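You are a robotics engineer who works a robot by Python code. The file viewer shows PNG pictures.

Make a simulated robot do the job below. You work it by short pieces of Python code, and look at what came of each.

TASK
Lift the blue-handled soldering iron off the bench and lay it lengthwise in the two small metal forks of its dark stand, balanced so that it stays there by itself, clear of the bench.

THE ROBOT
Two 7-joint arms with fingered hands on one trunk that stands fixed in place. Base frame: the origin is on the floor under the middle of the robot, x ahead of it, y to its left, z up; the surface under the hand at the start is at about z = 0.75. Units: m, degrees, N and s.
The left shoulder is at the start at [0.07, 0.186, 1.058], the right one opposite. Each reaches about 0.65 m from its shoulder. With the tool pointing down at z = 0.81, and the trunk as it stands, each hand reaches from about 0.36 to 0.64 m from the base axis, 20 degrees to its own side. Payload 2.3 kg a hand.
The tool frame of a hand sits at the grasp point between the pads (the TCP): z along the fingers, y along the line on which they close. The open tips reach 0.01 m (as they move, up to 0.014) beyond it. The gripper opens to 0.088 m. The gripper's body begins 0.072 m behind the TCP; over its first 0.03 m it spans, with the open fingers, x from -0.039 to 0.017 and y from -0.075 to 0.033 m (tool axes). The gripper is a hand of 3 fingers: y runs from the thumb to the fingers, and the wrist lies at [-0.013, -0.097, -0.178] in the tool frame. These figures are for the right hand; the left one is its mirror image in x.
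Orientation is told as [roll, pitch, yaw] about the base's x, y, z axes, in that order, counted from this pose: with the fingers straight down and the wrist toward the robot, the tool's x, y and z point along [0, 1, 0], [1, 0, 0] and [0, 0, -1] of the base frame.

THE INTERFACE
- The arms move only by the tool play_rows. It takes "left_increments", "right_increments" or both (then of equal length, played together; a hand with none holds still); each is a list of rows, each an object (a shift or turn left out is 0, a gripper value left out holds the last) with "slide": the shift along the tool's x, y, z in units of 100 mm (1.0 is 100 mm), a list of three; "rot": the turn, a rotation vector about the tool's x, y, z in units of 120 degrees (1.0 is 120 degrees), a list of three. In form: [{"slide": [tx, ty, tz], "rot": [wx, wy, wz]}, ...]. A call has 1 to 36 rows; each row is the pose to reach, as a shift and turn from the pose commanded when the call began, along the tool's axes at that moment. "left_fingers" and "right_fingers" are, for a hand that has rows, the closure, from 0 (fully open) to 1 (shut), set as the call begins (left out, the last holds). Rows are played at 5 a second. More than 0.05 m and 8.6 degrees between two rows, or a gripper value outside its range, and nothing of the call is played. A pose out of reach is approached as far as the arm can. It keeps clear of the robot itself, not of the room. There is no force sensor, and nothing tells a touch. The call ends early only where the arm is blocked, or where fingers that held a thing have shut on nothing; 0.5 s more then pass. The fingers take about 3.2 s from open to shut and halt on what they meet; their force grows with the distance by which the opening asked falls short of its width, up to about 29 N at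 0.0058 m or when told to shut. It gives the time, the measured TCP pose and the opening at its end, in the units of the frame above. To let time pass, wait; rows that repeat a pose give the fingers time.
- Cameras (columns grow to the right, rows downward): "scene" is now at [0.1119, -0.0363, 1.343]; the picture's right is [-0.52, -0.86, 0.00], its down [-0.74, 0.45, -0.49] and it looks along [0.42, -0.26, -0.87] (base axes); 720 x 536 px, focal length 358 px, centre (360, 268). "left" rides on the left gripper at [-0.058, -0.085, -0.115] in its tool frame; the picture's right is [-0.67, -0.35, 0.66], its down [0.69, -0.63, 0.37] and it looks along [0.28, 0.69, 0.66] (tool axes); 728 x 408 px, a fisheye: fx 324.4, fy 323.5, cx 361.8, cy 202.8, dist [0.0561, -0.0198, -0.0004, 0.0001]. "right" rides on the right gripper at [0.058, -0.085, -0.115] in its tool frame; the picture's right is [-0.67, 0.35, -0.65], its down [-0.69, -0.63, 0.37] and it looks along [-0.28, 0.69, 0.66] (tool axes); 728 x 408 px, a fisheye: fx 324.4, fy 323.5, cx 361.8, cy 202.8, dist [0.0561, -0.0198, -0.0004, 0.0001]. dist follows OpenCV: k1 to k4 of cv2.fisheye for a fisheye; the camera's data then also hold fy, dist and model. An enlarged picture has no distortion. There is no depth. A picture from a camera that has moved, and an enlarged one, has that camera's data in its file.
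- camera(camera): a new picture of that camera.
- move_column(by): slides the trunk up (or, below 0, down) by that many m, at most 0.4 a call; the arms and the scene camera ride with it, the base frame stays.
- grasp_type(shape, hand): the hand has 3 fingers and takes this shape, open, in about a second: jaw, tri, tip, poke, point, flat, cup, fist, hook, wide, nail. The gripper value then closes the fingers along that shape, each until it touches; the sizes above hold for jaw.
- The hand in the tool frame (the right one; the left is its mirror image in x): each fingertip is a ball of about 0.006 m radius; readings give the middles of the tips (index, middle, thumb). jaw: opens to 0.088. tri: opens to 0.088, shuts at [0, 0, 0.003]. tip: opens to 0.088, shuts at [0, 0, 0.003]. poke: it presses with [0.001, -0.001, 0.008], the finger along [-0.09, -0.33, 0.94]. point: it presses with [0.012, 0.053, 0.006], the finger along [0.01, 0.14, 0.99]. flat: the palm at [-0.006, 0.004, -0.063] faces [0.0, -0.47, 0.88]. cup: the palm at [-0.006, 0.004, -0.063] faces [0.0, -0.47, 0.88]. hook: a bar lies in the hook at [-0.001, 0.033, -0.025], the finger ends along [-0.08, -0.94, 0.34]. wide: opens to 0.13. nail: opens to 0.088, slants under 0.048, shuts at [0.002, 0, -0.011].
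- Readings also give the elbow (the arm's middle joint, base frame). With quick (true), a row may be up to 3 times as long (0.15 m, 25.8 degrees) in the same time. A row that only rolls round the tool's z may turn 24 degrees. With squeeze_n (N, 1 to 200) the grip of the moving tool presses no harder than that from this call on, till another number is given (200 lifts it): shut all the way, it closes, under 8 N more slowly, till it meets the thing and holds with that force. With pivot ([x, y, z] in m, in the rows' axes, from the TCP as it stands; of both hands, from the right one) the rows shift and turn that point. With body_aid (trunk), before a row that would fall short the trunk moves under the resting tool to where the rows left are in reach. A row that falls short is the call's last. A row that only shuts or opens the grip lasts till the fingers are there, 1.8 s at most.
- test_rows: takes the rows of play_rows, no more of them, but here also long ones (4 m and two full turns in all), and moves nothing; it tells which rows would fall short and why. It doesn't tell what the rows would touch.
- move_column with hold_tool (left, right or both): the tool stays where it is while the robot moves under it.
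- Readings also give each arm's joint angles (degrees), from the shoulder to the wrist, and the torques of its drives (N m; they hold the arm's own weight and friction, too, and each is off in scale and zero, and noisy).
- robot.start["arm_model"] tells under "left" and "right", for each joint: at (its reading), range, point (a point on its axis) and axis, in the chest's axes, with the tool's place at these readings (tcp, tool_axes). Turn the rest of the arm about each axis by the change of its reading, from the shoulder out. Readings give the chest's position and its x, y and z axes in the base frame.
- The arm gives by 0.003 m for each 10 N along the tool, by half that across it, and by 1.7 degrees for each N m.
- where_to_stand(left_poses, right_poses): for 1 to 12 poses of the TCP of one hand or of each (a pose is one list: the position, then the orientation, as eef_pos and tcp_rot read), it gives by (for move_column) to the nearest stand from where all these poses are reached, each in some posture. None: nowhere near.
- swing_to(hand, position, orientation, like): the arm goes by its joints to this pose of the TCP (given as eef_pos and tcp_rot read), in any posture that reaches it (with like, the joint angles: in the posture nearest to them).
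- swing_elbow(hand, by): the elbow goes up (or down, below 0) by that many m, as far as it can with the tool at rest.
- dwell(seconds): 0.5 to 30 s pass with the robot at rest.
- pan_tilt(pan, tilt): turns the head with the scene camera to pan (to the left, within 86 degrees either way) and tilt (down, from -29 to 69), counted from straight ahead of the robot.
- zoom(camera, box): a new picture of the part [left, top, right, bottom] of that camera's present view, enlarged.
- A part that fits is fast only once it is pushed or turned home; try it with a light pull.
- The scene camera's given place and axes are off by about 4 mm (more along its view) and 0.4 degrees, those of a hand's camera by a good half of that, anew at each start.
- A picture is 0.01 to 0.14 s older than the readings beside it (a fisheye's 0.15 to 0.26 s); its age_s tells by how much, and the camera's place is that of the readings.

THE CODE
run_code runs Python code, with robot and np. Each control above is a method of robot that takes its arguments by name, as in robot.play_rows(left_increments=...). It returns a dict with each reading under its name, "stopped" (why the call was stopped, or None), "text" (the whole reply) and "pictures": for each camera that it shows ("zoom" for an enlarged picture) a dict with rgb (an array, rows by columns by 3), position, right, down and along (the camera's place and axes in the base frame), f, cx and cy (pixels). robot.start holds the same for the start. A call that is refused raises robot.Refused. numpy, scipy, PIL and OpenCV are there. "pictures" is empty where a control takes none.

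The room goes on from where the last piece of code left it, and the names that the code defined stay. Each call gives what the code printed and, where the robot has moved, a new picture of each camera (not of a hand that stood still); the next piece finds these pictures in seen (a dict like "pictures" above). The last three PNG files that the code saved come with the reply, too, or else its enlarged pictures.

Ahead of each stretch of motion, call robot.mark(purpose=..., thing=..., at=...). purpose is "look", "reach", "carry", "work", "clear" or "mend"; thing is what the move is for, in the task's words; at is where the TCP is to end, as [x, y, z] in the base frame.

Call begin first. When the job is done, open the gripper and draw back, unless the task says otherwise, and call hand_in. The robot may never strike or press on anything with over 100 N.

Request:
begin()

```text
The code runs in /workdir/runs/start0.
time: 0.0
left_eef_pos: [0.3787, 0.0124, 1.0497]
left_tcp_rot: [0.1, 0.0, 0.1]
left_width: 0.0876
left_shape: jaw
left_fingertips: [[-0.0045, 0.0486, 0.0019], [0.0092, 0.0499, 0.0036], [-0.0001, -0.0502, 0.0007]]
left_joint angles: [150.1, 13.5, 66.1, 102.0, 109.6, 68.8, -99.9]
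left_joint torques: [4.68, 1.48, 1.57, -2.22, -0.32, -0.09, 0.02]
left_elbow: [0.1934, 0.2208, 1.2505]
right_eef_pos: [0.2613, -0.3297, 0.9632]
right_tcp_rot: [0.1, 0.0, -0.1]
right_width: 0.088
right_shape: jaw
right_fingertips: [[0.0051, 0.048, 0.0016], [-0.0087, 0.05, 0.003], [-0.0002, -0.0506, 0.0006]]
right_joint angles: [156.7, -10.1, -73.8, 138.7, -103.1, 62.0, 58.8]
right_joint torques: [2.61, -1.42, -0.88, -1.55, 0.27, 0.22, 0.02]
right_elbow: [0.1655, -0.1684, 1.2676]
trunk travel left (down, up): [-0.616, 0.224]
chest position: [0.0042, -0.0013, 1.0579]
chest axes: [[1.0, 0.0004, -0.0033], [-0.0004, 1.0, 0.0012], [0.0033, -0.0012, 1.0]]
head pan, tilt: [-31.2, 60.2]
at 0 s; pictures: scene, right, left
```

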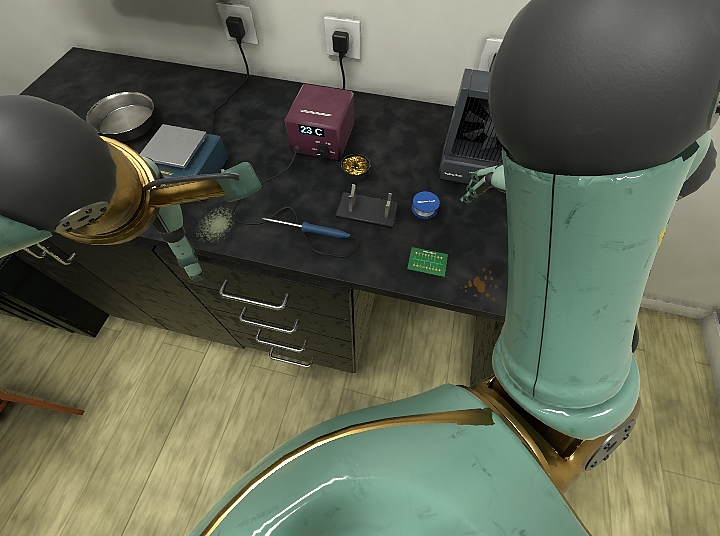

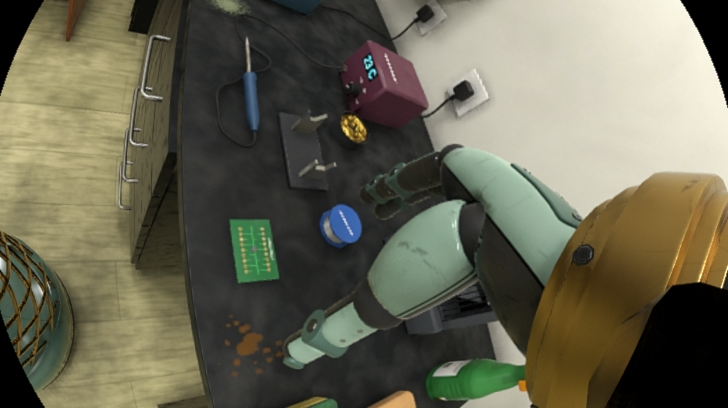

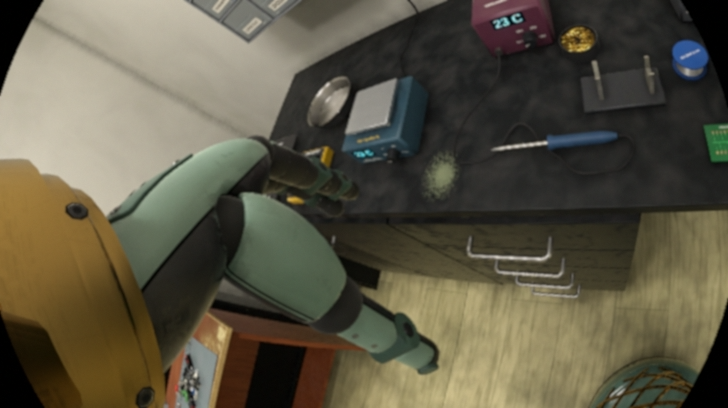

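```python
import json
from PIL import Image
st=robot.start
print(st.keys())
for k,v in st['pictures'].items():
    print(k,{a:(b if a!='rgb' else b.shape) for a,b in v.items()})
print(st['arm_model'])
z1=robot.zoom(camera='scene',box=[250,165,410,285])
print(z1['text'])
print({a:(b if a!='rgb' else b.shape) for a,b in z1['pictures']['zoom'].items()})
z2=robot.zoom(camera='right',box=[190,20,370,200])
z3=robot.zoom(camera='left',box=[480,40,680,190])
```

```text
dict_keys(['stopped', 'text', 'time', 'left_eef_pos', 'left_tcp_rot', 'left_width', 'left_shape', 'left_fingertips', 'left_joint angles', 'left_joint torques', 'left_elbow', 'right_eef_pos', 'right_tcp_rot', 'right_width', 'right_shape', 'right_fingertips', 'right_joint angles', 'right_joint torques', 'right_elbow', 'trunk travel left (down, up)', 'chest position', 'chest axes', 'head pan, tilt', 'pictures', 'arm_model'])
scene {'position': array([ 0.1119, -0.0363,  1.343 ]), 'right': array([-5.172e-01, -8.558e-01,  7.000e-04]), 'down': array([-0.7442,  0.4494, -0.4942]), 'along': array([ 0.4226, -0.2561, -0.8694]), 'f': 357.9, 'cx': 360.0, 'cy': 268.0, 'age_s': 0.102, 'rgb': (536, 720, 3)}
right {'position': array([ 0.1767, -0.2706,  1.0792]), 'right': array([ 0.3483, -0.6701,  0.6555]), 'down': array([-0.6306, -0.6849, -0.3651]), 'along': array([ 0.6936, -0.2863, -0.661 ]), 'f': 324.4, 'cx': 361.8, 'cy': 202.8, 'fy': 323.5, 'dist': array([ 0.0561, -0.0198, -0.0004,  0.0001]), 'model': 'fisheye', 'age_s': 0.207, 'rgb': (408, 728, 3)}
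left {'position': array([ 0.2925, -0.0463,  1.165 ]), 'right': array([-0.3488, -0.6698, -0.6554]), 'down': array([-0.632 ,  0.6846, -0.3632]), 'along': array([ 0.6921,  0.2876, -0.6621]), 'f': 324.4, 'cx': 361.8, 'cy': 202.8, 'fy': 323.5, 'dist': array([ 0.0561, -0.0198, -0.0004,  0.0001]), 'model': 'fisheye', 'age_s': 0.172, 'rgb': (408, 728, 3)}
{'left': {'at': [150.14, 13.48, 66.14, 102.0, 109.55, 68.84, -99.88], 'range': [[-66.0, 170.0], [-23.0, 147.0], [-147.0, 147.0], [2.0, 144.0], [-164.0, 164.0], [-115.0, 115.0], [-172.0, 172.0]], 'point': [[0.0665, 0.1335, -0.0002], [0.0665, 0.1873, -0.0003], [0.0995, 0.2033, 0.0577], [0.1871, 0.2204, 0.1926], [0.2236, 0.1593, 0.1988], [0.2734, 0.0274, 0.1717], [0.3068, 0.0273, 0.1279]], 'axis': [[0.0, -1.0, 0.0012], [-0.8689, 0.0006, 0.495], [-0.4814, -0.2342, -0.8446], [0.748, 0.3927, -0.5351], [-0.3469, 0.9186, 0.1891], [0.7836, 0.173, 0.5967], [-0.6059, 0.0004, 0.7955]], 'slides': [False, False, False, False, False, False, False], 'tcp': [0.3712, 0.0146, -0.0057], 'tool_axes': [[-0.0009, 1.0, -0.0011], [1.0, 0.0009, 0.0052], [0.0052, -0.0011, -1.0]]}, 'right': {'at': [156.68, -10.08, -73.83, 138.71, -103.1, 61.96, 58.84], 'range': [[-66.0, 170.0], [-23.0, 147.0], [-147.0, 147.0], [2.0, 144.0], [-164.0, 164.0], [-115.0, 115.0], [-172.0, 172.0]], 'point': [[0.0665, -0.1309, 0.0001], [0.0665, -0.1846, 0.0002], [0.093, -0.1725, 0.0623], [0.1624, -0.1661, 0.2083], [0.1686, -0.2309, 0.179], [0.1573, -0.3395, 0.0857], [0.1907, -0.3396, 0.042]], 'axis': [[0.0, -1.0, 0.0012], [0.9196, -0.0005, -0.3929], [0.3868, 0.1762, 0.9052], [0.8641, 0.2736, -0.4225], [-0.0781, -0.7563, -0.6495], [0.6802, -0.5167, 0.5199], [0.6066, -0.0014, -0.795]], 'slides': [False, False, False, False, False, False, False], 'tcp': [0.2553, -0.3271, -0.0915], 'tool_axes':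 [[0.0001, 1.0, -0.0016], [1.0, -0.0001, 0.006], [0.006, -0.0016, -1.0]]}}
4.47 times; it has an f, cx and cy of its own
{'position': array([ 0.1119, -0.0363,  1.343 ]), 'right': array([-5.172e-01, -8.558e-01,  7.000e-04]), 'down': array([-0.7442,  0.4494, -0.4942]), 'along': array([ 0.4226, -0.2561, -0.8694]), 'f': 1598.8, 'cx': 494.0, 'cy': 460.1, 'age_s': 0.102, 'rgb': (536, 720, 3)}
at 0 s; pictures: 002_zoom.png, 003_zoom.png, 004_zoom.png
```

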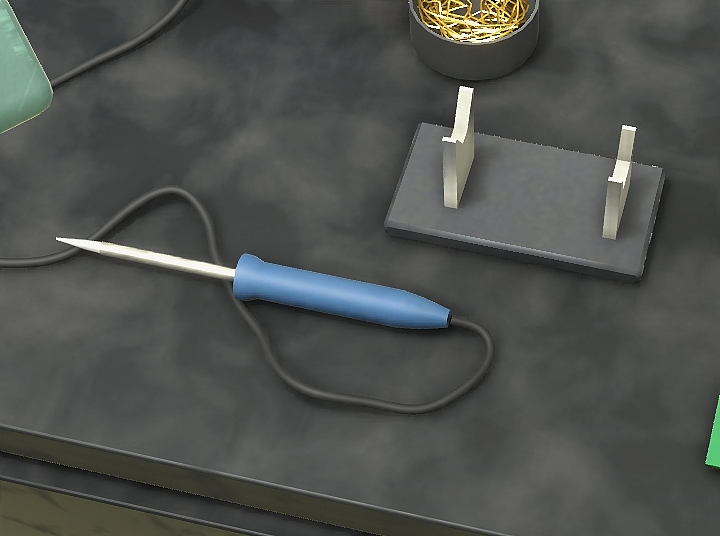

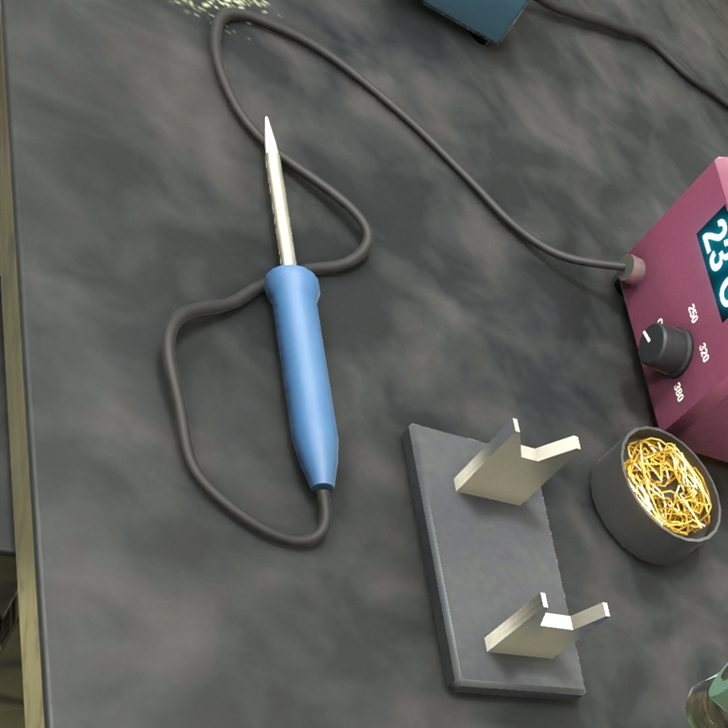

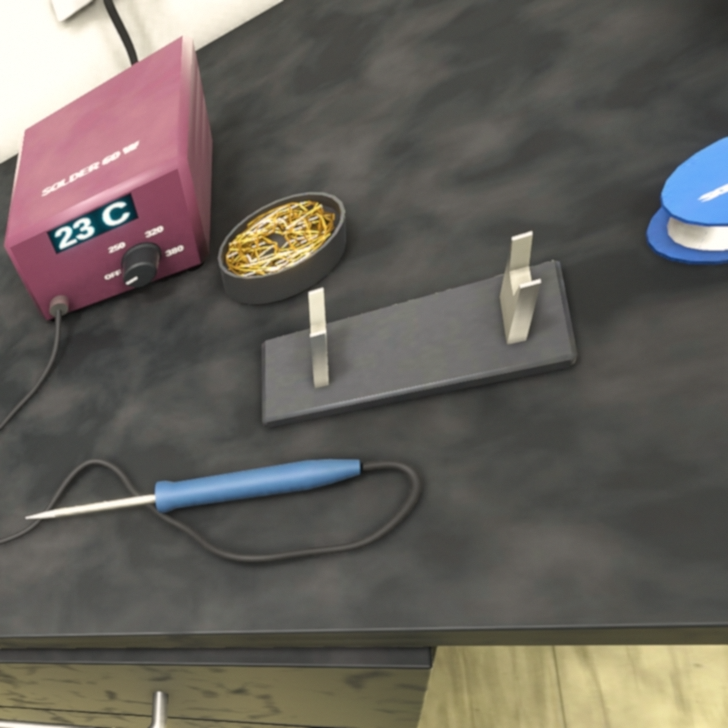

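```python
Z={'s':z1['pictures']['zoom'],'r':z2['pictures']['zoom'],'l':z3['pictures']['zoom']}
for k,v in Z.items(): print(k,{a:(b if a!='rgb' else b.shape) for a,b in v.items()})
Z['s2']=robot.zoom(camera='scene',box=[325,172,410,236])['pictures']['zoom']
Z['r2']=robot.zoom(camera='right',box=[262,102,352,196])['pictures']['zoom']
Z['l2']=robot.zoom(camera='left',box=[575,45,672,120])['pictures']['zoom']
```

```text
s {'position': array([ 0.1119, -0.0363,  1.343 ]), 'right': array([-5.172e-01, -8.558e-01,  7.000e-04]), 'down': array([-0.7442,  0.4494, -0.4942]), 'along': array([ 0.4226, -0.2561, -0.8694]), 'f': 1598.8, 'cx': 494.0, 'cy': 460.1, 'age_s': 0.102, 'rgb': (536, 720, 3)}
r {'position': array([ 0.1767, -0.2706,  1.0792]), 'right': array([ 0.3483, -0.6701,  0.6555]), 'down': array([-0.6306, -0.6849, -0.3651]), 'along': array([ 0.6936, -0.2863, -0.661 ]), 'f': 1073.4, 'cx': 694.5, 'cy': 737.0, 'age_s': 0.207, 'rgb': (728, 728, 3)}
l {'position': array([ 0.2925, -0.0463,  1.165 ]), 'right': array([-0.3488, -0.6698, -0.6554]), 'down': array([-0.632 ,  0.6846, -0.3632]), 'along': array([ 0.6921,  0.2876, -0.6621]), 'f': 597.7, 'cx': -226.3, 'cy': 621.0, 'age_s': 0.172, 'rgb': (728, 728, 3)}
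at 0 s; pictures: 005_zoom.png, 006_zoom.png, 007_zoom.png
```

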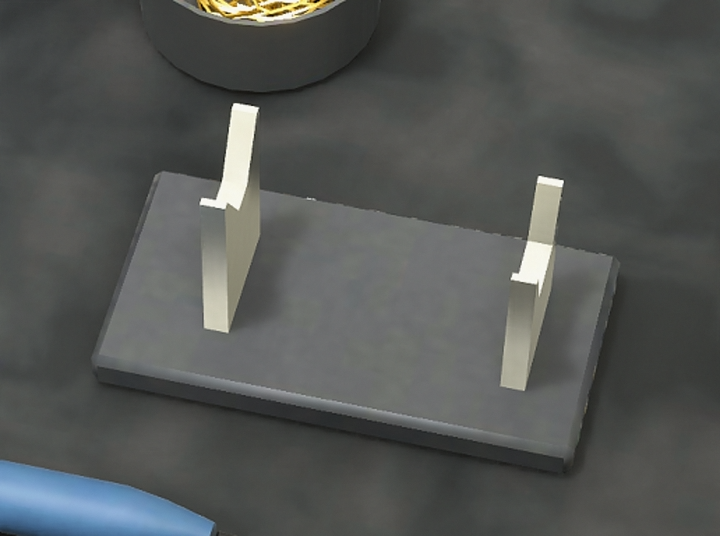

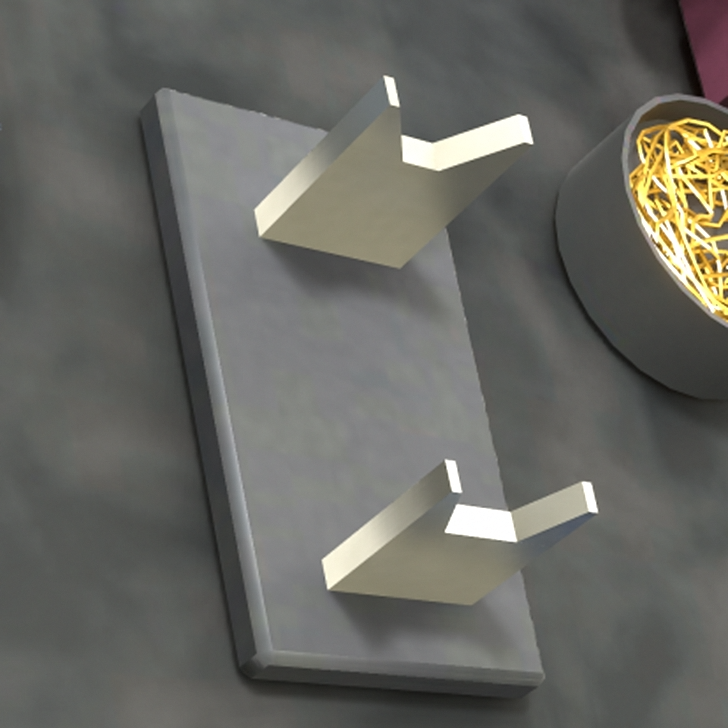

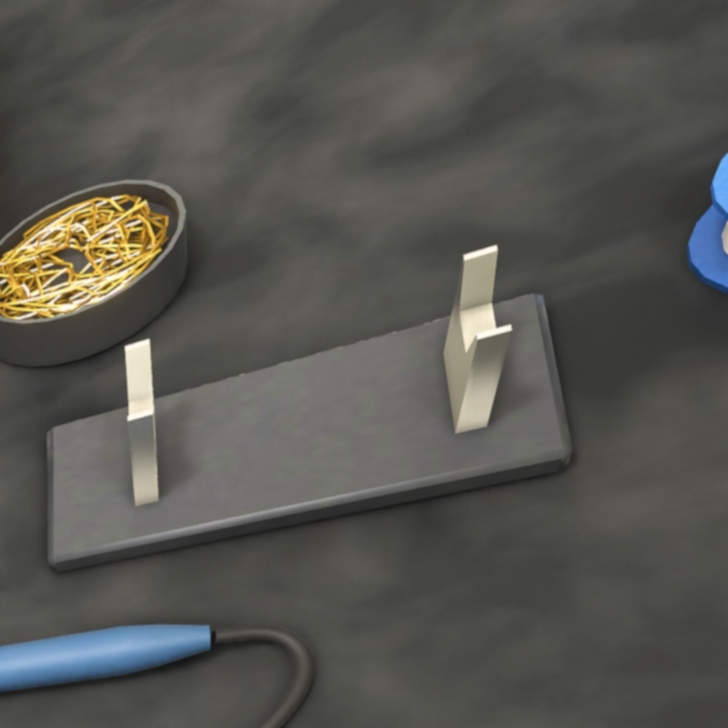

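```python
def ray(c,u,v):
    d=np.array(c['along'])+np.array(c['right'])*(u-c['cx'])/c['f']+np.array(c['down'])*(v-c['cy'])/c.get('fy',c['f'])
    return np.array(c['position']),d/np.linalg.norm(d)
def proj(c,p):
    d=np.array(p)-c['position']
    return np.array([c['cx']+c['f']*(d@c['right'])/(d@c['along']), c['cy']+c['f']*(d@c['down'])/(d@c['along'])])
def tri(obs):
    A=np.zeros((3,3));b=np.zeros(3);R=[]
    for k,u,v in obs:
        o,d=ray(Z[k],u,v);M=np.eye(3)-np.outer(d,d);A+=M;b+=M@o;R.append((o,M))
    p=np.linalg.solve(A,b)
    return p,[round(1000*np.linalg.norm(M@(p-o)),1) for o,M in R]
def onz(k,u,v,z):
    o,d=ray(Z[k],u,v);return o+d*(z-o[2])/d[2]
np.set_printoptions(precision=4,suppress=True)
P={
'tip':[('s',56,239),('r',267,117),('l',26,518)],
'collar':[('s',236,274),('r',289,268),('l',157,498)],
'end':[('s',450,319),('r',322,486),('l',361,467)],
'A_far_top':[('s2',245,105),('r2',527,129),('l2',137,343)],
'A_near_top':[('s2',213,203),('r2',391,91),('l2',140,415)],
'B_far_top':[('s2',550,181),('r2',589,497),('l2',480,252)],
'B_near_top':[('s2',524,278),('r2',453,476),('l2',494,331)],
'A_near_bot':[('s2',216,330),('r2',257,223),('l2',147,503)],
'B_near_bot':[('s2',513,388),('r2',325,575),('l2',471,430)],
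'B_floor_far':[('s2',540,243),('r2',513,527),('l2',477,308)],
'base_NL':[('s2',96,362),('r2',162,92),('l2',52,560)],
'base_NR':[('s2',571,455),('r2',260,660),('l2',567,452)],
'base_FR':[('s2',616,259),('r2',542,675),('l2',541,295)],
}
T={}
for k,o in P.items():
    p,e=tri(o);T[k]=p;print(k,p,e, tri(o[1:])[0])
```

```text
tip [ 0.6004 -0.0983  0.7533] [np.float64(2.1), np.float64(1.7), np.float64(1.3)] [ 0.5982 -0.0988  0.754 ]
collar [ 0.5324 -0.1583  0.763 ] [np.float64(2.4), np.float64(1.5), np.float64(1.4)] [ 0.5305 -0.1586  0.7634]
end [ 0.4642 -0.2284  0.7604] [np.float64(1.9), np.float64(1.2), np.float64(0.9)] [ 0.4631 -0.2285  0.7603]
A_far_top [ 0.54   -0.2827  0.8053] [np.float64(2.6), np.float64(2.7), np.float64(1.6)] [ 0.5379 -0.2825  0.8056]
A_near_top [ 0.5185 -0.2613  0.8049] [np.float64(2.4), np.float64(2.2), np.float64(1.4)] [ 0.5166 -0.2612  0.8051]
B_far_top [ 0.4858 -0.3336  0.8017] [np.float64(2.4), np.float64(2.4), np.float64(1.3)] [ 0.4841 -0.3334  0.8018]
B_near_top [ 0.4647 -0.3126  0.8017] [np.float64(2.4), np.float64(2.1), np.float64(1.2)] [ 0.4632 -0.3126  0.8017]
A_near_bot [ 0.5175 -0.2604  0.7599] [np.float64(2.4), np.float64(1.9), np.float64(1.3)] [ 0.5157 -0.2605  0.7602]
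B_near_bot [ 0.4637 -0.3118  0.7621] [np.float64(2.3), np.float64(1.7), np.float64(1.0)] [ 0.4624 -0.3118  0.762 ]
B_floor_far [ 0.4803 -0.3285  0.7881] [np.float64(2.5), np.float64(2.0), np.float64(1.2)] [ 0.4786 -0.3283  0.7882]
base_NL [ 0.5267 -0.2315  0.7568] [np.float64(2.1), np.float64(1.6), np.float64(1.2)] [ 0.5252 -0.2316  0.7572]
base_NR [ 0.4409 -0.3132  0.7608] [np.float64(2.0), np.float64(2.0), np.float64(0.8)] [ 0.4399 -0.3132  0.7604]
base_FR [ 0.4825 -0.3544  0.7639] [np.float64(2.6), np.float64(1.8), np.float64(1.1)] [ 0.4809 -0.3543  0.7639]
at 0 s; pictures: none, as the robot has not moved
```

```python
Z['s3']=robot.zoom(camera='scene',box=[258,195,358,270])['pictures']['zoom']
Z['r3']=robot.zoom(camera='right',box=[200,32,305,140])['pictures']['zoom']
Z['l3']=robot.zoom(camera='left',box=[486,100,640,185])['pictures']['zoom']
A=(T['A_far_top']+T['A_near_top'])/2;B=(T['B_far_top']+T['B_near_top'])/2
ax=(A-B);ax[2]=0;print(A,B,np.linalg.norm(ax),np.degrees(np.arctan2(ax[1],ax[0])));ax/=np.linalg.norm(ax)
lat=np.array([ax[1],-ax[0],0])
def onplane(k,u,v,p0,n):
    o,d=ray(Z[k],u,v);return o+d*((p0-o)@n)/(d@n)
for nm,C,pts,tp in [('A',A,[(392,106),(399,107),(403,163),(439,171),(527,143),(534,143),(261,237),(401,268)],(391,91)),('B',B,[(451,491),(461,492),(446,533),(517,542),(591,513),(598,512),(328,590),(473,605)],(453,476))]:
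    p0=onz('r2',*tp,C[2])-0.003*ax
    for u,v in pts:
        p=onplane('r2',u,v,p0,ax);print(nm,round((p-C)@lat*1000,1),round(p[2],4))
```

```text
[ 0.5293 -0.272   0.8051] [ 0.4752 -0.3231  0.8017] 0.0743999559394656 43.43297175167234
A -18.3 0.8048
A -17.1 0.8051
A -7.2 0.7913
A 0.3 0.792
A 10.2 0.806
A 11.4 0.8065
A -18.6 0.7604
A 11.8 0.7617
B -18.5 0.8017
B -16.6 0.802
B -10.3 0.7882
B 4.3 0.7891
B 10.4 0.8027
B 11.4 0.8034
B -18.1 0.7626
B 12.0 0.7644
at 0 s; pictures: 008_zoom.png, 009_zoom.png, 010_zoom.png
```

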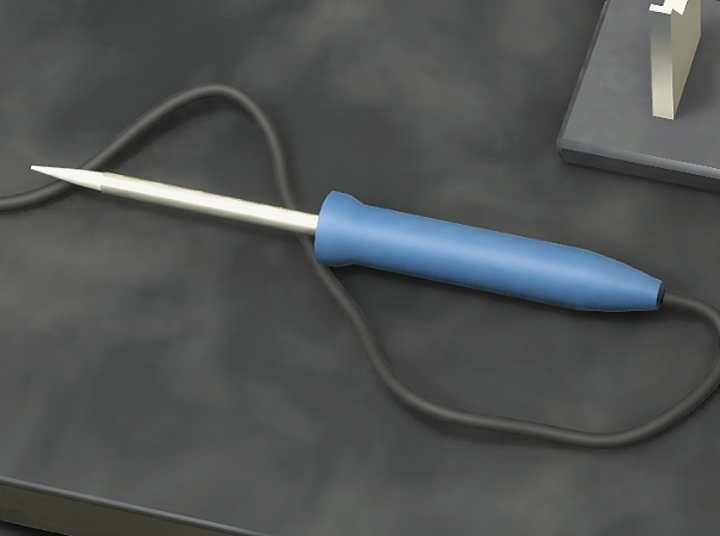

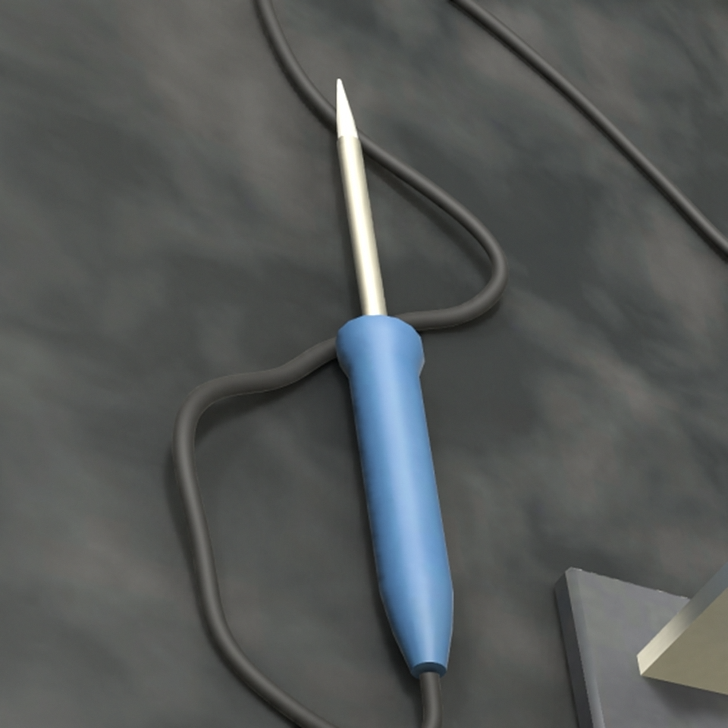

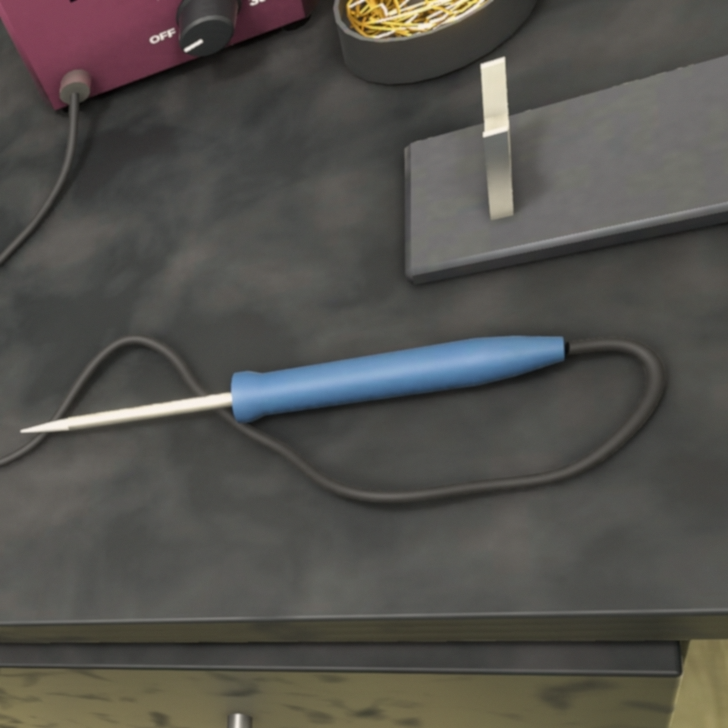

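```python
Z['s4']=robot.zoom(camera='scene',box=[400,235,505,313])['pictures']['zoom']
Z['r4']=robot.zoom(camera='right',box=[170,210,340,385])['pictures']['zoom']
```

```text
at 0 s; pictures: 011_zoom.png, 012_zoom.png
```

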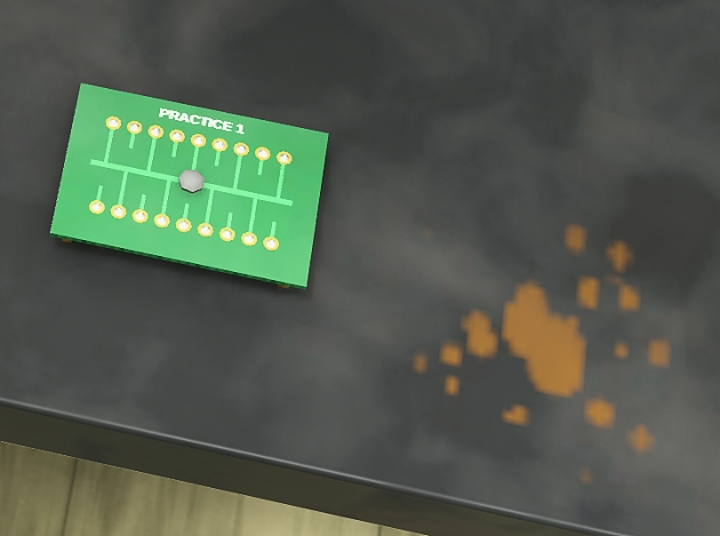

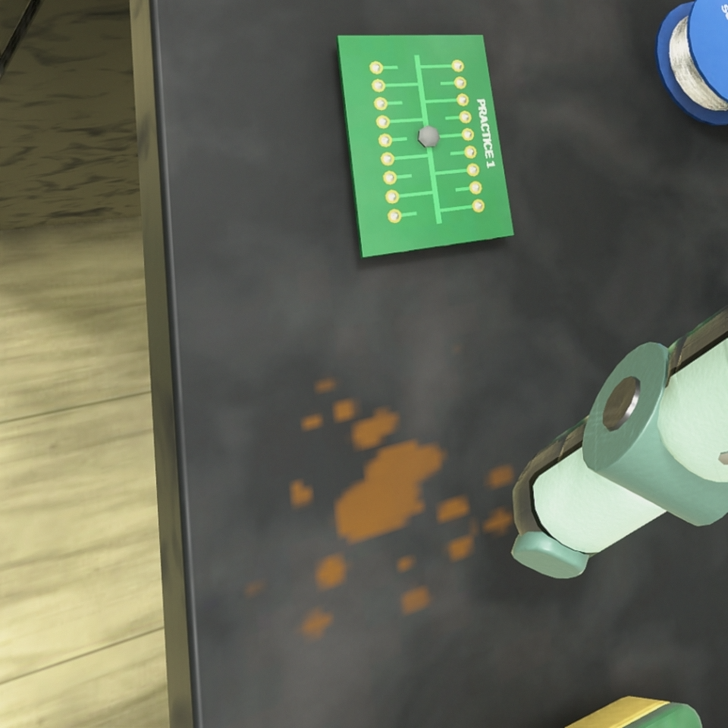

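```python
from scipy.optimize import least_squares
from scipy.spatial.transform import Rotation as Rot
P2={k:P[k] for k in ['A_far_top','A_near_top','B_far_top','B_near_top','A_near_bot','B_near_bot','B_floor_far']}
P2.update({
'tip':[('s3',31,167.5),('r3',338.5,79),('l3',21,431.5)],
'cone':[('s3',103,182),('r3',347.5,140),('l3',69,423.5)],
'end':[('s3',661,295.5),('r3',430,669),('l3',565,348.5)],
'sp1':[('s4',451,354),('r4',344,410)],
'sp2':[('s4',452,385),('r4',311,422)],
'sp3':[('s4',621,350),('r4',405,564)],
'sp4':[('s4',659,353),('r4',415,600)],
'sp5':[('s4',575,238),('r4',500,476)],
'pcb1':[('s4',81,83),('r4',483,35)],
'pcb2':[('s4',328,133),('r4',513.5,235)],
'pcb3':[('s4',307,287),('r4',363,256)],
'pcb4':[('s4',50.5,233),('r4',338,36)],
})
names=list(P2)
def corr(c,x):
    R=Rot.from_rotvec(x[3:6]).as_matrix();d=dict(c)
    d['position']=np.array(c['position'])+x[:3]
    for a in['right','down','along']: d[a]=R@np.array(c[a])
    return d
ci={'s':0,'r':1,'l':2};sg={'s':(0.004,np.radians(.4)),'r':(.0023,np.radians(.23)),'l':(.0023,np.radians(.23))}
def res(x):
    r=[];X={n:x[18+3*i:21+3*i] for i,n in enumerate(names)}
    for n in names:
        for k,u,v in P2[n]:
            c=corr(Z[k],x[6*ci[k[0]]:6*ci[k[0]]+6]);r+=list((proj(c,X[n])-[u,v])/1.0)
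    for k,i in ci.items():
        r+=list(x[6*i:6*i+3]/sg[k][0]*1.5)+list(x[6*i+3:6*i+6]/sg[k][1]*1.5)
    for g in [['sp1','sp2','sp3','sp4','sp5'],['pcb1','pcb2','pcb3','pcb4'],['A_far_top','A_near_top'],['B_far_top','B_near_top']]:
        for n in g[1:]: r.append((X[n][2]-X[g[0]][2])/0.0002)
    return np.array(r)
x0=np.r_[np.zeros(18),np.concatenate([tri(P2[n])[0] for n in names])]
s=least_squares(res,x0,x_scale=0.001);print(s.cost,len(s.fun),len(x0))
XS=s.x;print(XS[:18].reshape(3,6))
X={n:XS[18+3*i:21+3*i] for i,n in enumerate(names)}
for n in names:print(n,X[n])
```

```text
16.539534150468217 123 75
[[ 0.001  -0.0001 -0.0009  0.0016  0.0026 -0.0006]
 [-0.0028 -0.0001  0.0032  0.0005 -0.0023 -0.0016]
 [ 0.0025  0.0002 -0.0029  0.0012 -0.0006  0.0037]]
A_far_top [ 0.5429 -0.2825  0.8025]
A_near_top [ 0.521  -0.2608  0.8024]
B_far_top [ 0.4898 -0.3349  0.7969]
B_near_top [ 0.4684 -0.3136  0.7969]
A_near_bot [ 0.5204 -0.2602  0.7566]
B_near_bot [ 0.4678 -0.313   0.7565]
B_floor_far [ 0.4844 -0.3298  0.783 ]
tip [ 0.5993 -0.0971  0.7549]
cone [ 0.5834 -0.1125  0.7556]
end [ 0.4677 -0.2284  0.7559]
sp1 [ 0.2644 -0.3577  0.7477]
sp2 [ 0.2571 -0.3519  0.7477]
sp3 [ 0.2416 -0.3979  0.7477]
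sp4 [ 0.2357 -0.4061  0.7477]
sp5 [ 0.2747 -0.4102  0.7477]
pcb1 [ 0.3845 -0.3194  0.7543]
pcb2 [ 0.3348 -0.3691  0.7543]
pcb3 [ 0.2991 -0.3336  0.7543]
pcb4 [ 0.3488 -0.2839  0.7543]
at 0 s; pictures: none, as the robot has not moved
```

```python
R0=np.array([[0,1,0],[1,0,0],[0,0,-1.]]).T
def Rof(rpy): return Rot.from_euler('xyz',rpy,degrees=True).as_matrix()@R0
cmd={'p':np.array(st['right_eef_pos']),'R':Rof(st['right_tcp_rot'])}
def mkrows(poses):
    return [{'slide':list(map(float,cmd['R'].T@(p-cmd['p'])/0.1)),'rot':list(map(float,Rot.from_matrix(cmd['R'].T@R).as_rotvec(degrees=True)/120))} for p,R in poses]
def play(poses,**kw):
    r=robot.play_rows(right_increments=mkrows(poses),**kw)
    cmd['p'],cmd['R']=poses[-1][0].copy(),poses[-1][1].copy()
    print('stopped',r['stopped'])
    for k in ['time','right_eef_pos','right_tcp_rot','right_width','right_fingertips','right_joint angles','right_joint torques','right_elbow','chest position']: print(k,r.get(k))
    return r
def sm(t): return t*t*(3-2*t)
def slerp(Ra,Rb,t): return Ra@Rot.from_rotvec(Rot.from_matrix(Ra.T@Rb).as_rotvec()*t).as_matrix()
def bez(pts,t):
    pts=[np.array(p,float) for p in pts]
    while len(pts)>1: pts=[a*(1-t)+b*t for a,b in zip(pts,pts[1:])]
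    return pts[0]
ia=X['tip']-X['end'];print(np.linalg.norm(ia));ia/=np.linalg.norm(ia);iyaw=np.degrees(np.arctan2(ia[1],ia[0]));print(iyaw)
cs=corr(Z['s3'],XS[:6])
for s_ in [0,.02,.025,.085,.09,.095,.1]: print(s_,proj(cs,X['end']+ia*s_))
G=X['end']+ia*0.064;print(G)
A=(X['A_far_top']+X['A_near_top'])/2;B=(X['B_far_top']+X['B_near_top'])/2
ax=A-B;ax[2]=0;print(np.linalg.norm(ax));ax/=np.linalg.norm(ax);syaw=np.degrees(np.arctan2(ax[1],ax[0]));print(A,B,syaw)
Rg=Rof([0,0,iyaw-90])
pre=np.array([G[0],G[1],0.815])
p0=cmd['p']
path=[(bez([p0,p0+[0.1,0.06,0],pre+[-0.02,-0.01,0.09],pre],sm(t)),slerp(cmd['R'],Rg,sm(t))) for t in np.linspace(0,1,15)[1:]]
PL=B+ax*0.03
t=robot.test_rows(right_increments=mkrows(path+[(np.r_[G[:2],0.76],Rg),(np.r_[G[:2],0.84],Rg),(np.r_[PL[:2],0.84],Rg),(np.r_[PL[:2],0.795],Rg),(np.r_[PL[:2],0.89],Rg)]))
print(t['text'])
```

```text
0.1859243641095929
44.93854648902575
0 [659.9311 294.7785]
0.02 [590.3255 280.7038]
0.025 [572.9988 277.2002]
0.085 [367.3747 235.6215]
0.09 [350.4284 232.1948]
0.095 [333.5109 228.774 ]
0.1 [316.6221 225.359 ]
[ 0.513  -0.1832  0.7556]
0.07451480612997619
[ 0.5319 -0.2717  0.8025] [ 0.4791 -0.3242  0.7969] 44.83267597345301
right hand would fall short: row 8, 9, 10, 11, 12, 13, 14, 15, 16, 17, 19 (row 8: the arm would meet the robot's body; short by 0.025 m and 3.0 degrees; another posture of the arm reaches the last pose; with body_aid the robot looks for a place from which the rows are in reach)
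right fingertips at the last pose, as now bent (base frame): [[0.538, -0.333, 0.889], [0.529, -0.343, 0.888], [0.464, -0.266, 0.89]]
at 0 s; pictures: scene
```

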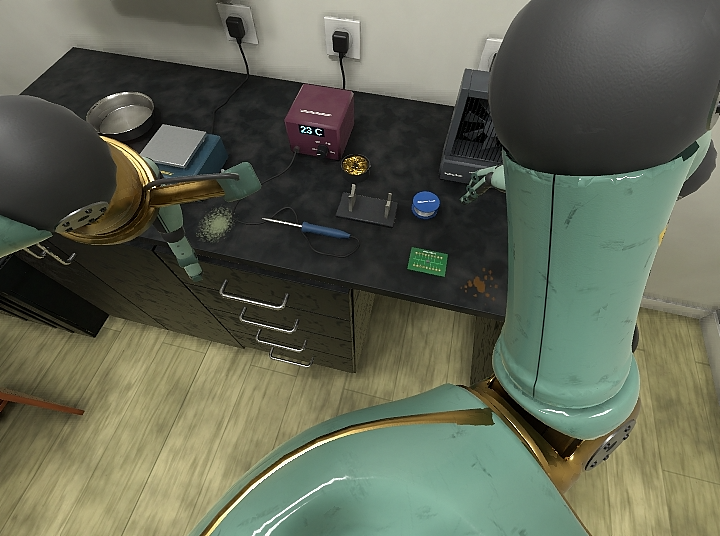

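```python
print(path[7][0])
tail=[(np.r_[G[:2],0.76],Rg),(np.r_[G[:2],0.84],Rg),(np.r_[PL[:2],0.84],Rg),(np.r_[PL[:2],0.795],Rg),(np.r_[PL[:2],0.89],Rg)]
print(robot.where_to_stand(right_poses=[list(map(float,p))+[0,0,iyaw-90] for p,R in tail])['text'])
for nm,c1,c2,pw in [('fwd',[0.14,0,-0.03],[0,-0.06,0.06],1),('fwd late turn',[0.14,0,-0.03],[0,-0.06,0.06],2),('low',[0.08,0.02,-0.08],[-0.03,-0.04,0.04],1),('low late',[0.08,0.02,-0.08],[-0.03,-0.04,0.04],2)]:
    pth=[(bez([p0,p0+c1,pre+c2,pre],sm(t)),slerp(cmd['R'],Rg,sm(t)**pw)) for t in np.linspace(0,1,15)[1:]]
    print(nm,robot.test_rows(right_increments=mkrows(pth+tail))['text'])
```

```text
[ 0.4462 -0.2208  0.9049]
by: 0.0
fwd every row is in reach
right fingertips at the last pose, as now bent (base frame): [[0.538, -0.333, 0.889], [0.529, -0.343, 0.888], [0.464, -0.266, 0.89]]
fwd late turn right hand would fall short: row 10, 11, 12, 13, 14, 15, 16, 17, 19 (row 10: the arm would meet the robot's body; short by 0.015 m and 3.0 degrees; another posture of the arm reaches the last pose; with body_aid the robot looks for a place from which the rows are in reach)
right fingertips at the last pose, as now bent (base frame): [[0.538, -0.333, 0.889], [0.529, -0.343, 0.888], [0.464, -0.266, 0.89]]
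low every row is in reach
right fingertips at the last pose, as now bent (base frame): [[0.538, -0.333, 0.889], [0.529, -0.343, 0.888], [0.464, -0.266, 0.89]]
low late every row is in reach
right fingertips at the last pose, as now bent (base frame): [[0.538, -0.333, 0.889], [0.529, -0.343, 0.888], [0.464, -0.266, 0.89]]
at 0 s; pictures: scene
```

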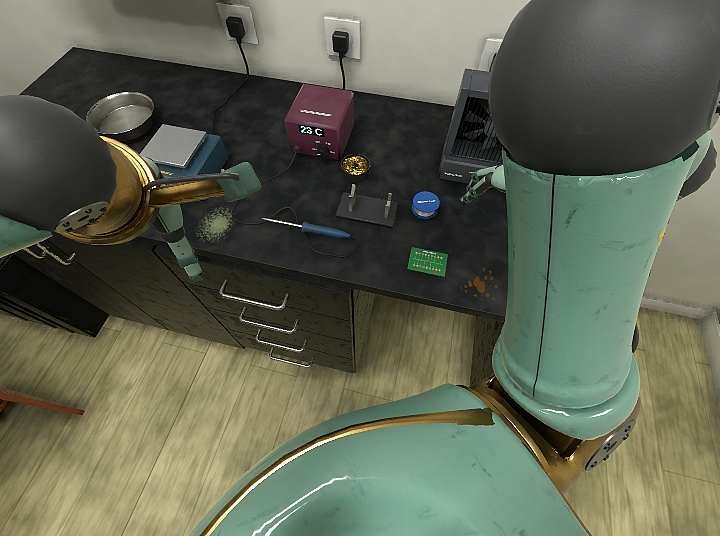

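```python
pre=np.array([G[0],G[1],0.805])
pth=[(bez([p0,p0+[0.08,0.02,-0.08],pre+[-0.03,-0.035,0.05],pre],sm(t)),slerp(cmd['R'],Rg,sm(t))) for t in np.linspace(0,1,15)[1:]]
tt=robot.test_rows(right_increments=mkrows(pth+tail))['text'];print(tt)
if 'every row' in tt:
    robot.mark(purpose='reach',thing='blue-handled soldering iron',at=[float(G[0]),float(G[1]),0.762])
    r=play(pth,right_fingers=0.55)
```

```text
right hand would fall short: row 10 (row 10: the arm would meet the robot's body; short by 0.006 m and 1.0 degrees; another posture of the arm reaches the last pose; with body_aid the robot looks for a place from which the rows are in reach)
right fingertips at the last pose, as now bent (base frame): [[0.538, -0.333, 0.889], [0.529, -0.343, 0.888], [0.464, -0.266, 0.89]]
at 0 s; pictures: scene
```

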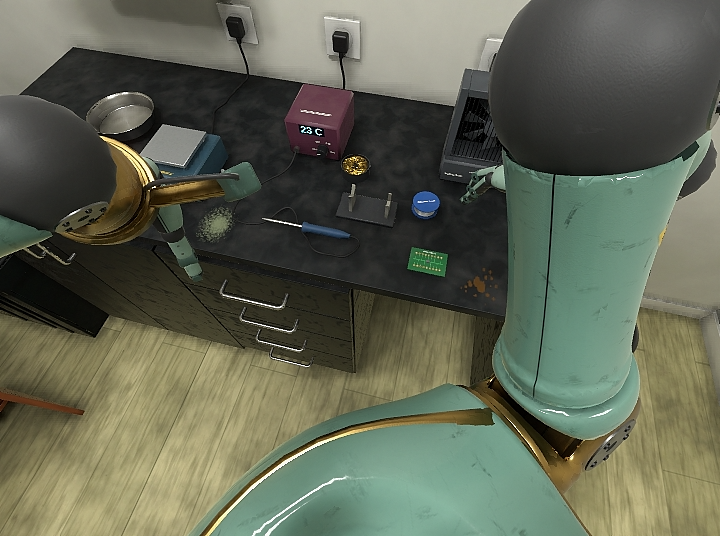

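```python
am=st['arm_model']['right'];CP=np.array(st['chest position']);CA=np.array(st['chest axes']).T
def fk(q,am=am):
    R=np.eye(3);t=np.zeros(3);pts=[]
    for i in range(7):
        p=np.array(am['point'][i]);a=np.array(am['axis'][i]);pts.append(CP+CA@(R@p+t))
        Ri=Rot.from_rotvec(a/np.linalg.norm(a)*np.radians(q[i]-am['at'][i])).as_matrix()
        t=t+R@(p-Ri@p);R=R@Ri
    return CP+CA@(R@np.array(am['tcp'])+t),CA@R@np.array(am['tool_axes']).T,pts
def ik(p,R,q0,w=0.0003):
    lo,hi=np.array(am['range']).T
    def f(q):
        a,b,_=fk(q);return np.r_[(a-p)*10,Rot.from_matrix(b.T@R).as_rotvec(),(q-q0)*w]
    return least_squares(f,np.clip(q0,lo+1e-3,hi-1e-3),bounds=(lo,hi)).x
q=np.array(am['at'])
for p,R in pth+tail:
    q=ik(p,R,q);a,b,pts=fk(q);print(p,q.round(0),pts[3].round(3),pts[5].round(3))
print(fk(st['arm_model']['left']['at'],st['arm_model']['left'])[2])
```

```text
[ 0.2648 -0.3288  0.9597] [ 155.  -10.  -72.  139. -101.   61.   59.] [ 0.172 -0.169  1.263] [ 0.168 -0.341  1.137]
[ 0.2751 -0.3257  0.9504] [153. -10. -69. 140. -95.  59.  59.] [ 0.181 -0.167  1.259] [ 0.178 -0.334  1.128]
[ 0.2919 -0.3198  0.9369] [150. -12. -64. 140. -87.  57.  60.] [ 0.194 -0.16   1.25 ] [ 0.194 -0.324  1.115]
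[ 0.3148 -0.3104  0.9212] [145. -15. -57. 140. -77.  54.  63.] [ 0.21  -0.146  1.236] [ 0.217 -0.308  1.099]
[ 0.3427 -0.2971  0.9046] [141. -19. -49. 137. -67.  49.  69.] [ 0.223 -0.127  1.219] [ 0.245 -0.288  1.082]
[ 0.3739 -0.2807  0.8883] [137. -23. -41. 132. -59.  41.  77.] [ 0.23  -0.11   1.205] [ 0.278 -0.263  1.066]
[ 0.4059 -0.2621  0.8729] [136. -23. -32. 124. -54.  28.  83.] [ 0.233 -0.107  1.2  ] [ 0.311 -0.237  1.051]
[ 0.4363 -0.243   0.8584] [133. -23. -25. 115. -53.  16.  90.] [ 0.241 -0.106  1.19 ] [ 0.344 -0.21   1.036]
[ 0.4626 -0.225   0.845 ] [130. -20. -18. 105. -51.   3.  94.] [ 0.251 -0.114  1.181] [ 0.374 -0.185  1.023]
[ 0.4834 -0.2097  0.8327] [126. -18. -13.  95. -48.  -8.  94.] [ 0.261 -0.119  1.168] [ 0.398 -0.163  1.01 ]
[ 0.498  -0.1977  0.8219] [121. -18. -10.  87. -45. -16.  95.] [ 0.27  -0.121  1.152] [ 0.415 -0.146  1.   ]
[ 0.5071 -0.1895  0.8131] [118. -18.  -9.  80. -43. -21.  95.] [ 0.276 -0.12   1.139] [ 0.427 -0.133  0.991]
[ 0.5117 -0.1848  0.8072] [115. -18.  -9.  76. -42. -24.  96.] [ 0.279 -0.12   1.13 ] [ 0.433 -0.126  0.985]
[ 0.513  -0.1832  0.805 ] [114. -18.  -9.  75. -42. -25.  96.] [ 0.28  -0.119  1.127] [ 0.436 -0.124  0.983]
[ 0.513  -0.1832  0.76  ] [104. -19. -13.  69. -42. -23. 101.] [ 0.287 -0.116  1.09 ] [ 0.436 -0.124  0.938]
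[ 0.513  -0.1832  0.84  ] [121. -16.  -5.  77. -41. -29.  92.] [ 0.271 -0.125  1.152] [ 0.436 -0.124  1.018]
[ 0.5004 -0.3031  0.84  ] [123.   1. -14.  83. -48. -16.  84.] [ 0.275 -0.194  1.162] [ 0.423 -0.243  1.018]
[ 0.5004 -0.3031  0.795 ] [113.  -3. -18.  80. -47. -10.  89.] [ 0.29  -0.182  1.127] [ 0.423 -0.243  0.973]
[ 0.5004 -0.3031  0.89  ] [132.   4. -10.  84. -45. -23.  75.] [ 0.256 -0.205  1.193] [ 0.423 -0.243  1.068]
[array([0.0706, 0.1322, 1.0576]), array([0.0706, 0.186 , 1.0576]), array([0.1038, 0.202 , 1.1155]), array([0.1918, 0.2189, 1.2501]), array([0.2284, 0.1579, 1.2562]), array([0.2782, 0.026 , 1.2287]), array([0.3114, 0.026 , 1.1848])]
at 0 s; pictures: none, as the robot has not moved
```

```python
pre=np.array([G[0],G[1],0.808])
ok=None
for c1,c2 in [([0.13,0,-0.06],[-0.01,-0.06,0.05]),([0.14,0,-0.03],[0,-0.06,0.06]),([0.14,0,-0.07],[0,-0.07,0.05])]:
    pt=[(bez([p0,p0+c1,pre+c2,pre],sm(t)),slerp(cmd['R'],Rg,sm(t))) for t in np.linspace(0,1,15)[1:]]
    tt=robot.test_rows(right_increments=mkrows(pt+tail))['text'];print(tt)
    if 'every row' in tt: ok=pt;break
if ok:
    print(np.array([p for p,R in ok]))
    robot.mark(purpose='reach',thing='blue-handled soldering iron',at=[float(G[0]),float(G[1]),0.762])
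    r=play(ok,right_fingers=0.55)
```

```text
every row is in reach
right fingertips at the last pose, as now bent (base frame): [[0.538, -0.333, 0.889], [0.529, -0.343, 0.888], [0.464, -0.266, 0.89]]
[[ 0.267  -0.3296  0.9606]
 [ 0.2827 -0.3289  0.9534]
 [ 0.3064 -0.3263  0.9425]
 [ 0.3358 -0.3204  0.9291]
 [ 0.3683 -0.3104  0.914 ]
 [ 0.4012 -0.2964  0.898 ]
 [ 0.4322 -0.2789  0.8819]
 [ 0.459  -0.2595  0.866 ]
 [ 0.4804 -0.2396  0.851 ]
 [ 0.4957 -0.2211  0.8373]
 [ 0.5054 -0.2054  0.8255]
 [ 0.5105 -0.1934  0.8163]
 [ 0.5125 -0.1858  0.8102]
 [ 0.513  -0.1832  0.808 ]]
stopped None
time 4.0
right_eef_pos [0.5122, -0.1818, 0.8111]
right_tcp_rot [-0.1, 0.0, -44.7]
right_width 0.0387
right_fingertips [[0.0043, 0.0253, 0.0029], [-0.0088, 0.0248, 0.0031], [0.0, -0.0258, 0.0015]]
right_joint angles [117.5, -12.3, 0.4, 77.9, -58.1, -30.0, 106.3]
right_joint torques [7.14, 0.79, -0.17, -1.64, -0.1, -0.17, -0.01]
right_elbow [0.2785, -0.1376, 1.1383]
chest position [0.0051, 0.0002, 1.058]
at 4 s; pictures: scene, right
```

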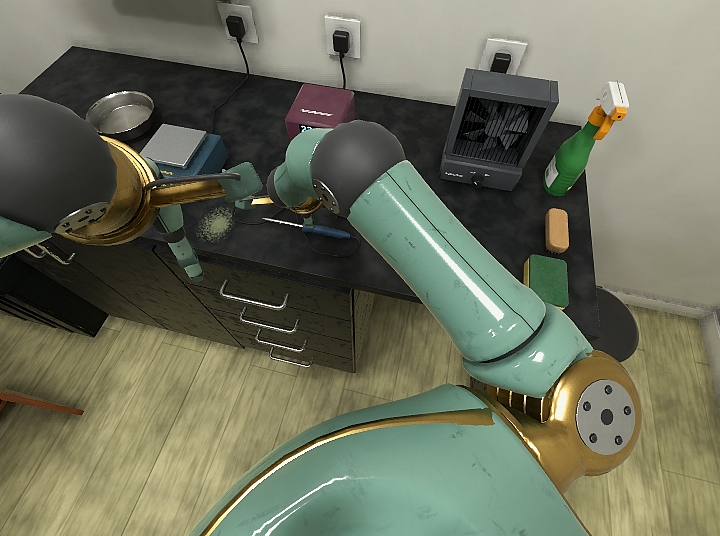

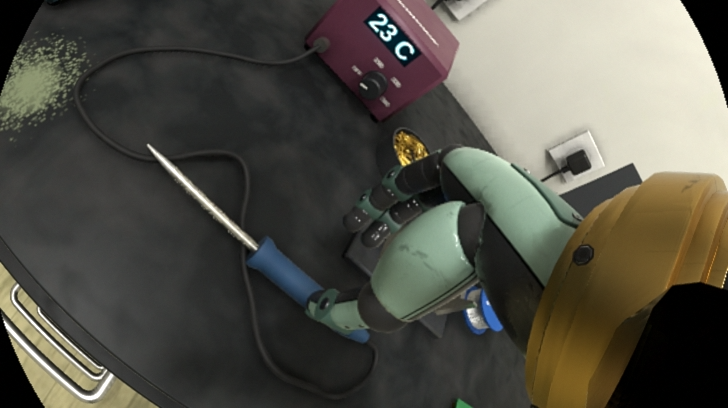

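```python
c=robot.camera(camera='right');print(c['text']);print({a:b for a,b in c['pictures']['right'].items() if a!='rgb'})
Z['r5']=robot.zoom(camera='right',box=[135,125,305,295])['pictures']['zoom']
Z['r6']=robot.zoom(camera='right',box=[235,190,405,360])['pictures']['zoom']
Z['l5']=robot.zoom(camera='left',box=[486,60,660,185])['pictures']['zoom']
for k in ['r5','r6','l5']:
    cc=corr(Z[k],XS[6*ci[k[0]]:6*ci[k[0]]+6])
    print(k,[(n,proj(cc,X[n]).round(0)) for n in ['tip','cone','end']])
    print([proj(cc,np.array(r['right_eef_pos'])+Rof(r['right_tcp_rot'])@np.array(f)).round(0) for f in r['right_fingertips']])
```

```text
taken
{'position': array([ 0.4939, -0.0781,  0.926 ]), 'right': array([-0.2258, -0.7198,  0.6564]), 'down': array([-0.93  , -0.0412, -0.3651]), 'along': array([ 0.2898, -0.693 , -0.6602]), 'f': 324.4, 'cx': 361.8, 'cy': 202.8, 'fy': 323.5, 'dist': array([ 0.0561, -0.0198, -0.0004,  0.0001]), 'model': 'fisheye', 'age_s': 0.222}
r5 [('tip', array([59., 87.])), ('cone', array([189., 196.])), ('end', array([921., 806.]))]
[array([898., 396.]), array([951., 452.]), array([783., 686.])]
r6 [('tip', array([-425., -226.])), ('cone', array([-278., -103.])), ('end', array([547., 585.]))]
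[array([521., 122.]), array([581., 186.]), array([391., 449.])]
l5 [('tip', array([ 17., 501.])), ('cone', array([ 54., 495.])), ('end', array([442., 435.]))]
[array([233., 363.]), array([268., 356.]), array([241., 455.])]
at 4 s; pictures: 027_zoom.png, 028_zoom.png, 029_zoom.png
```

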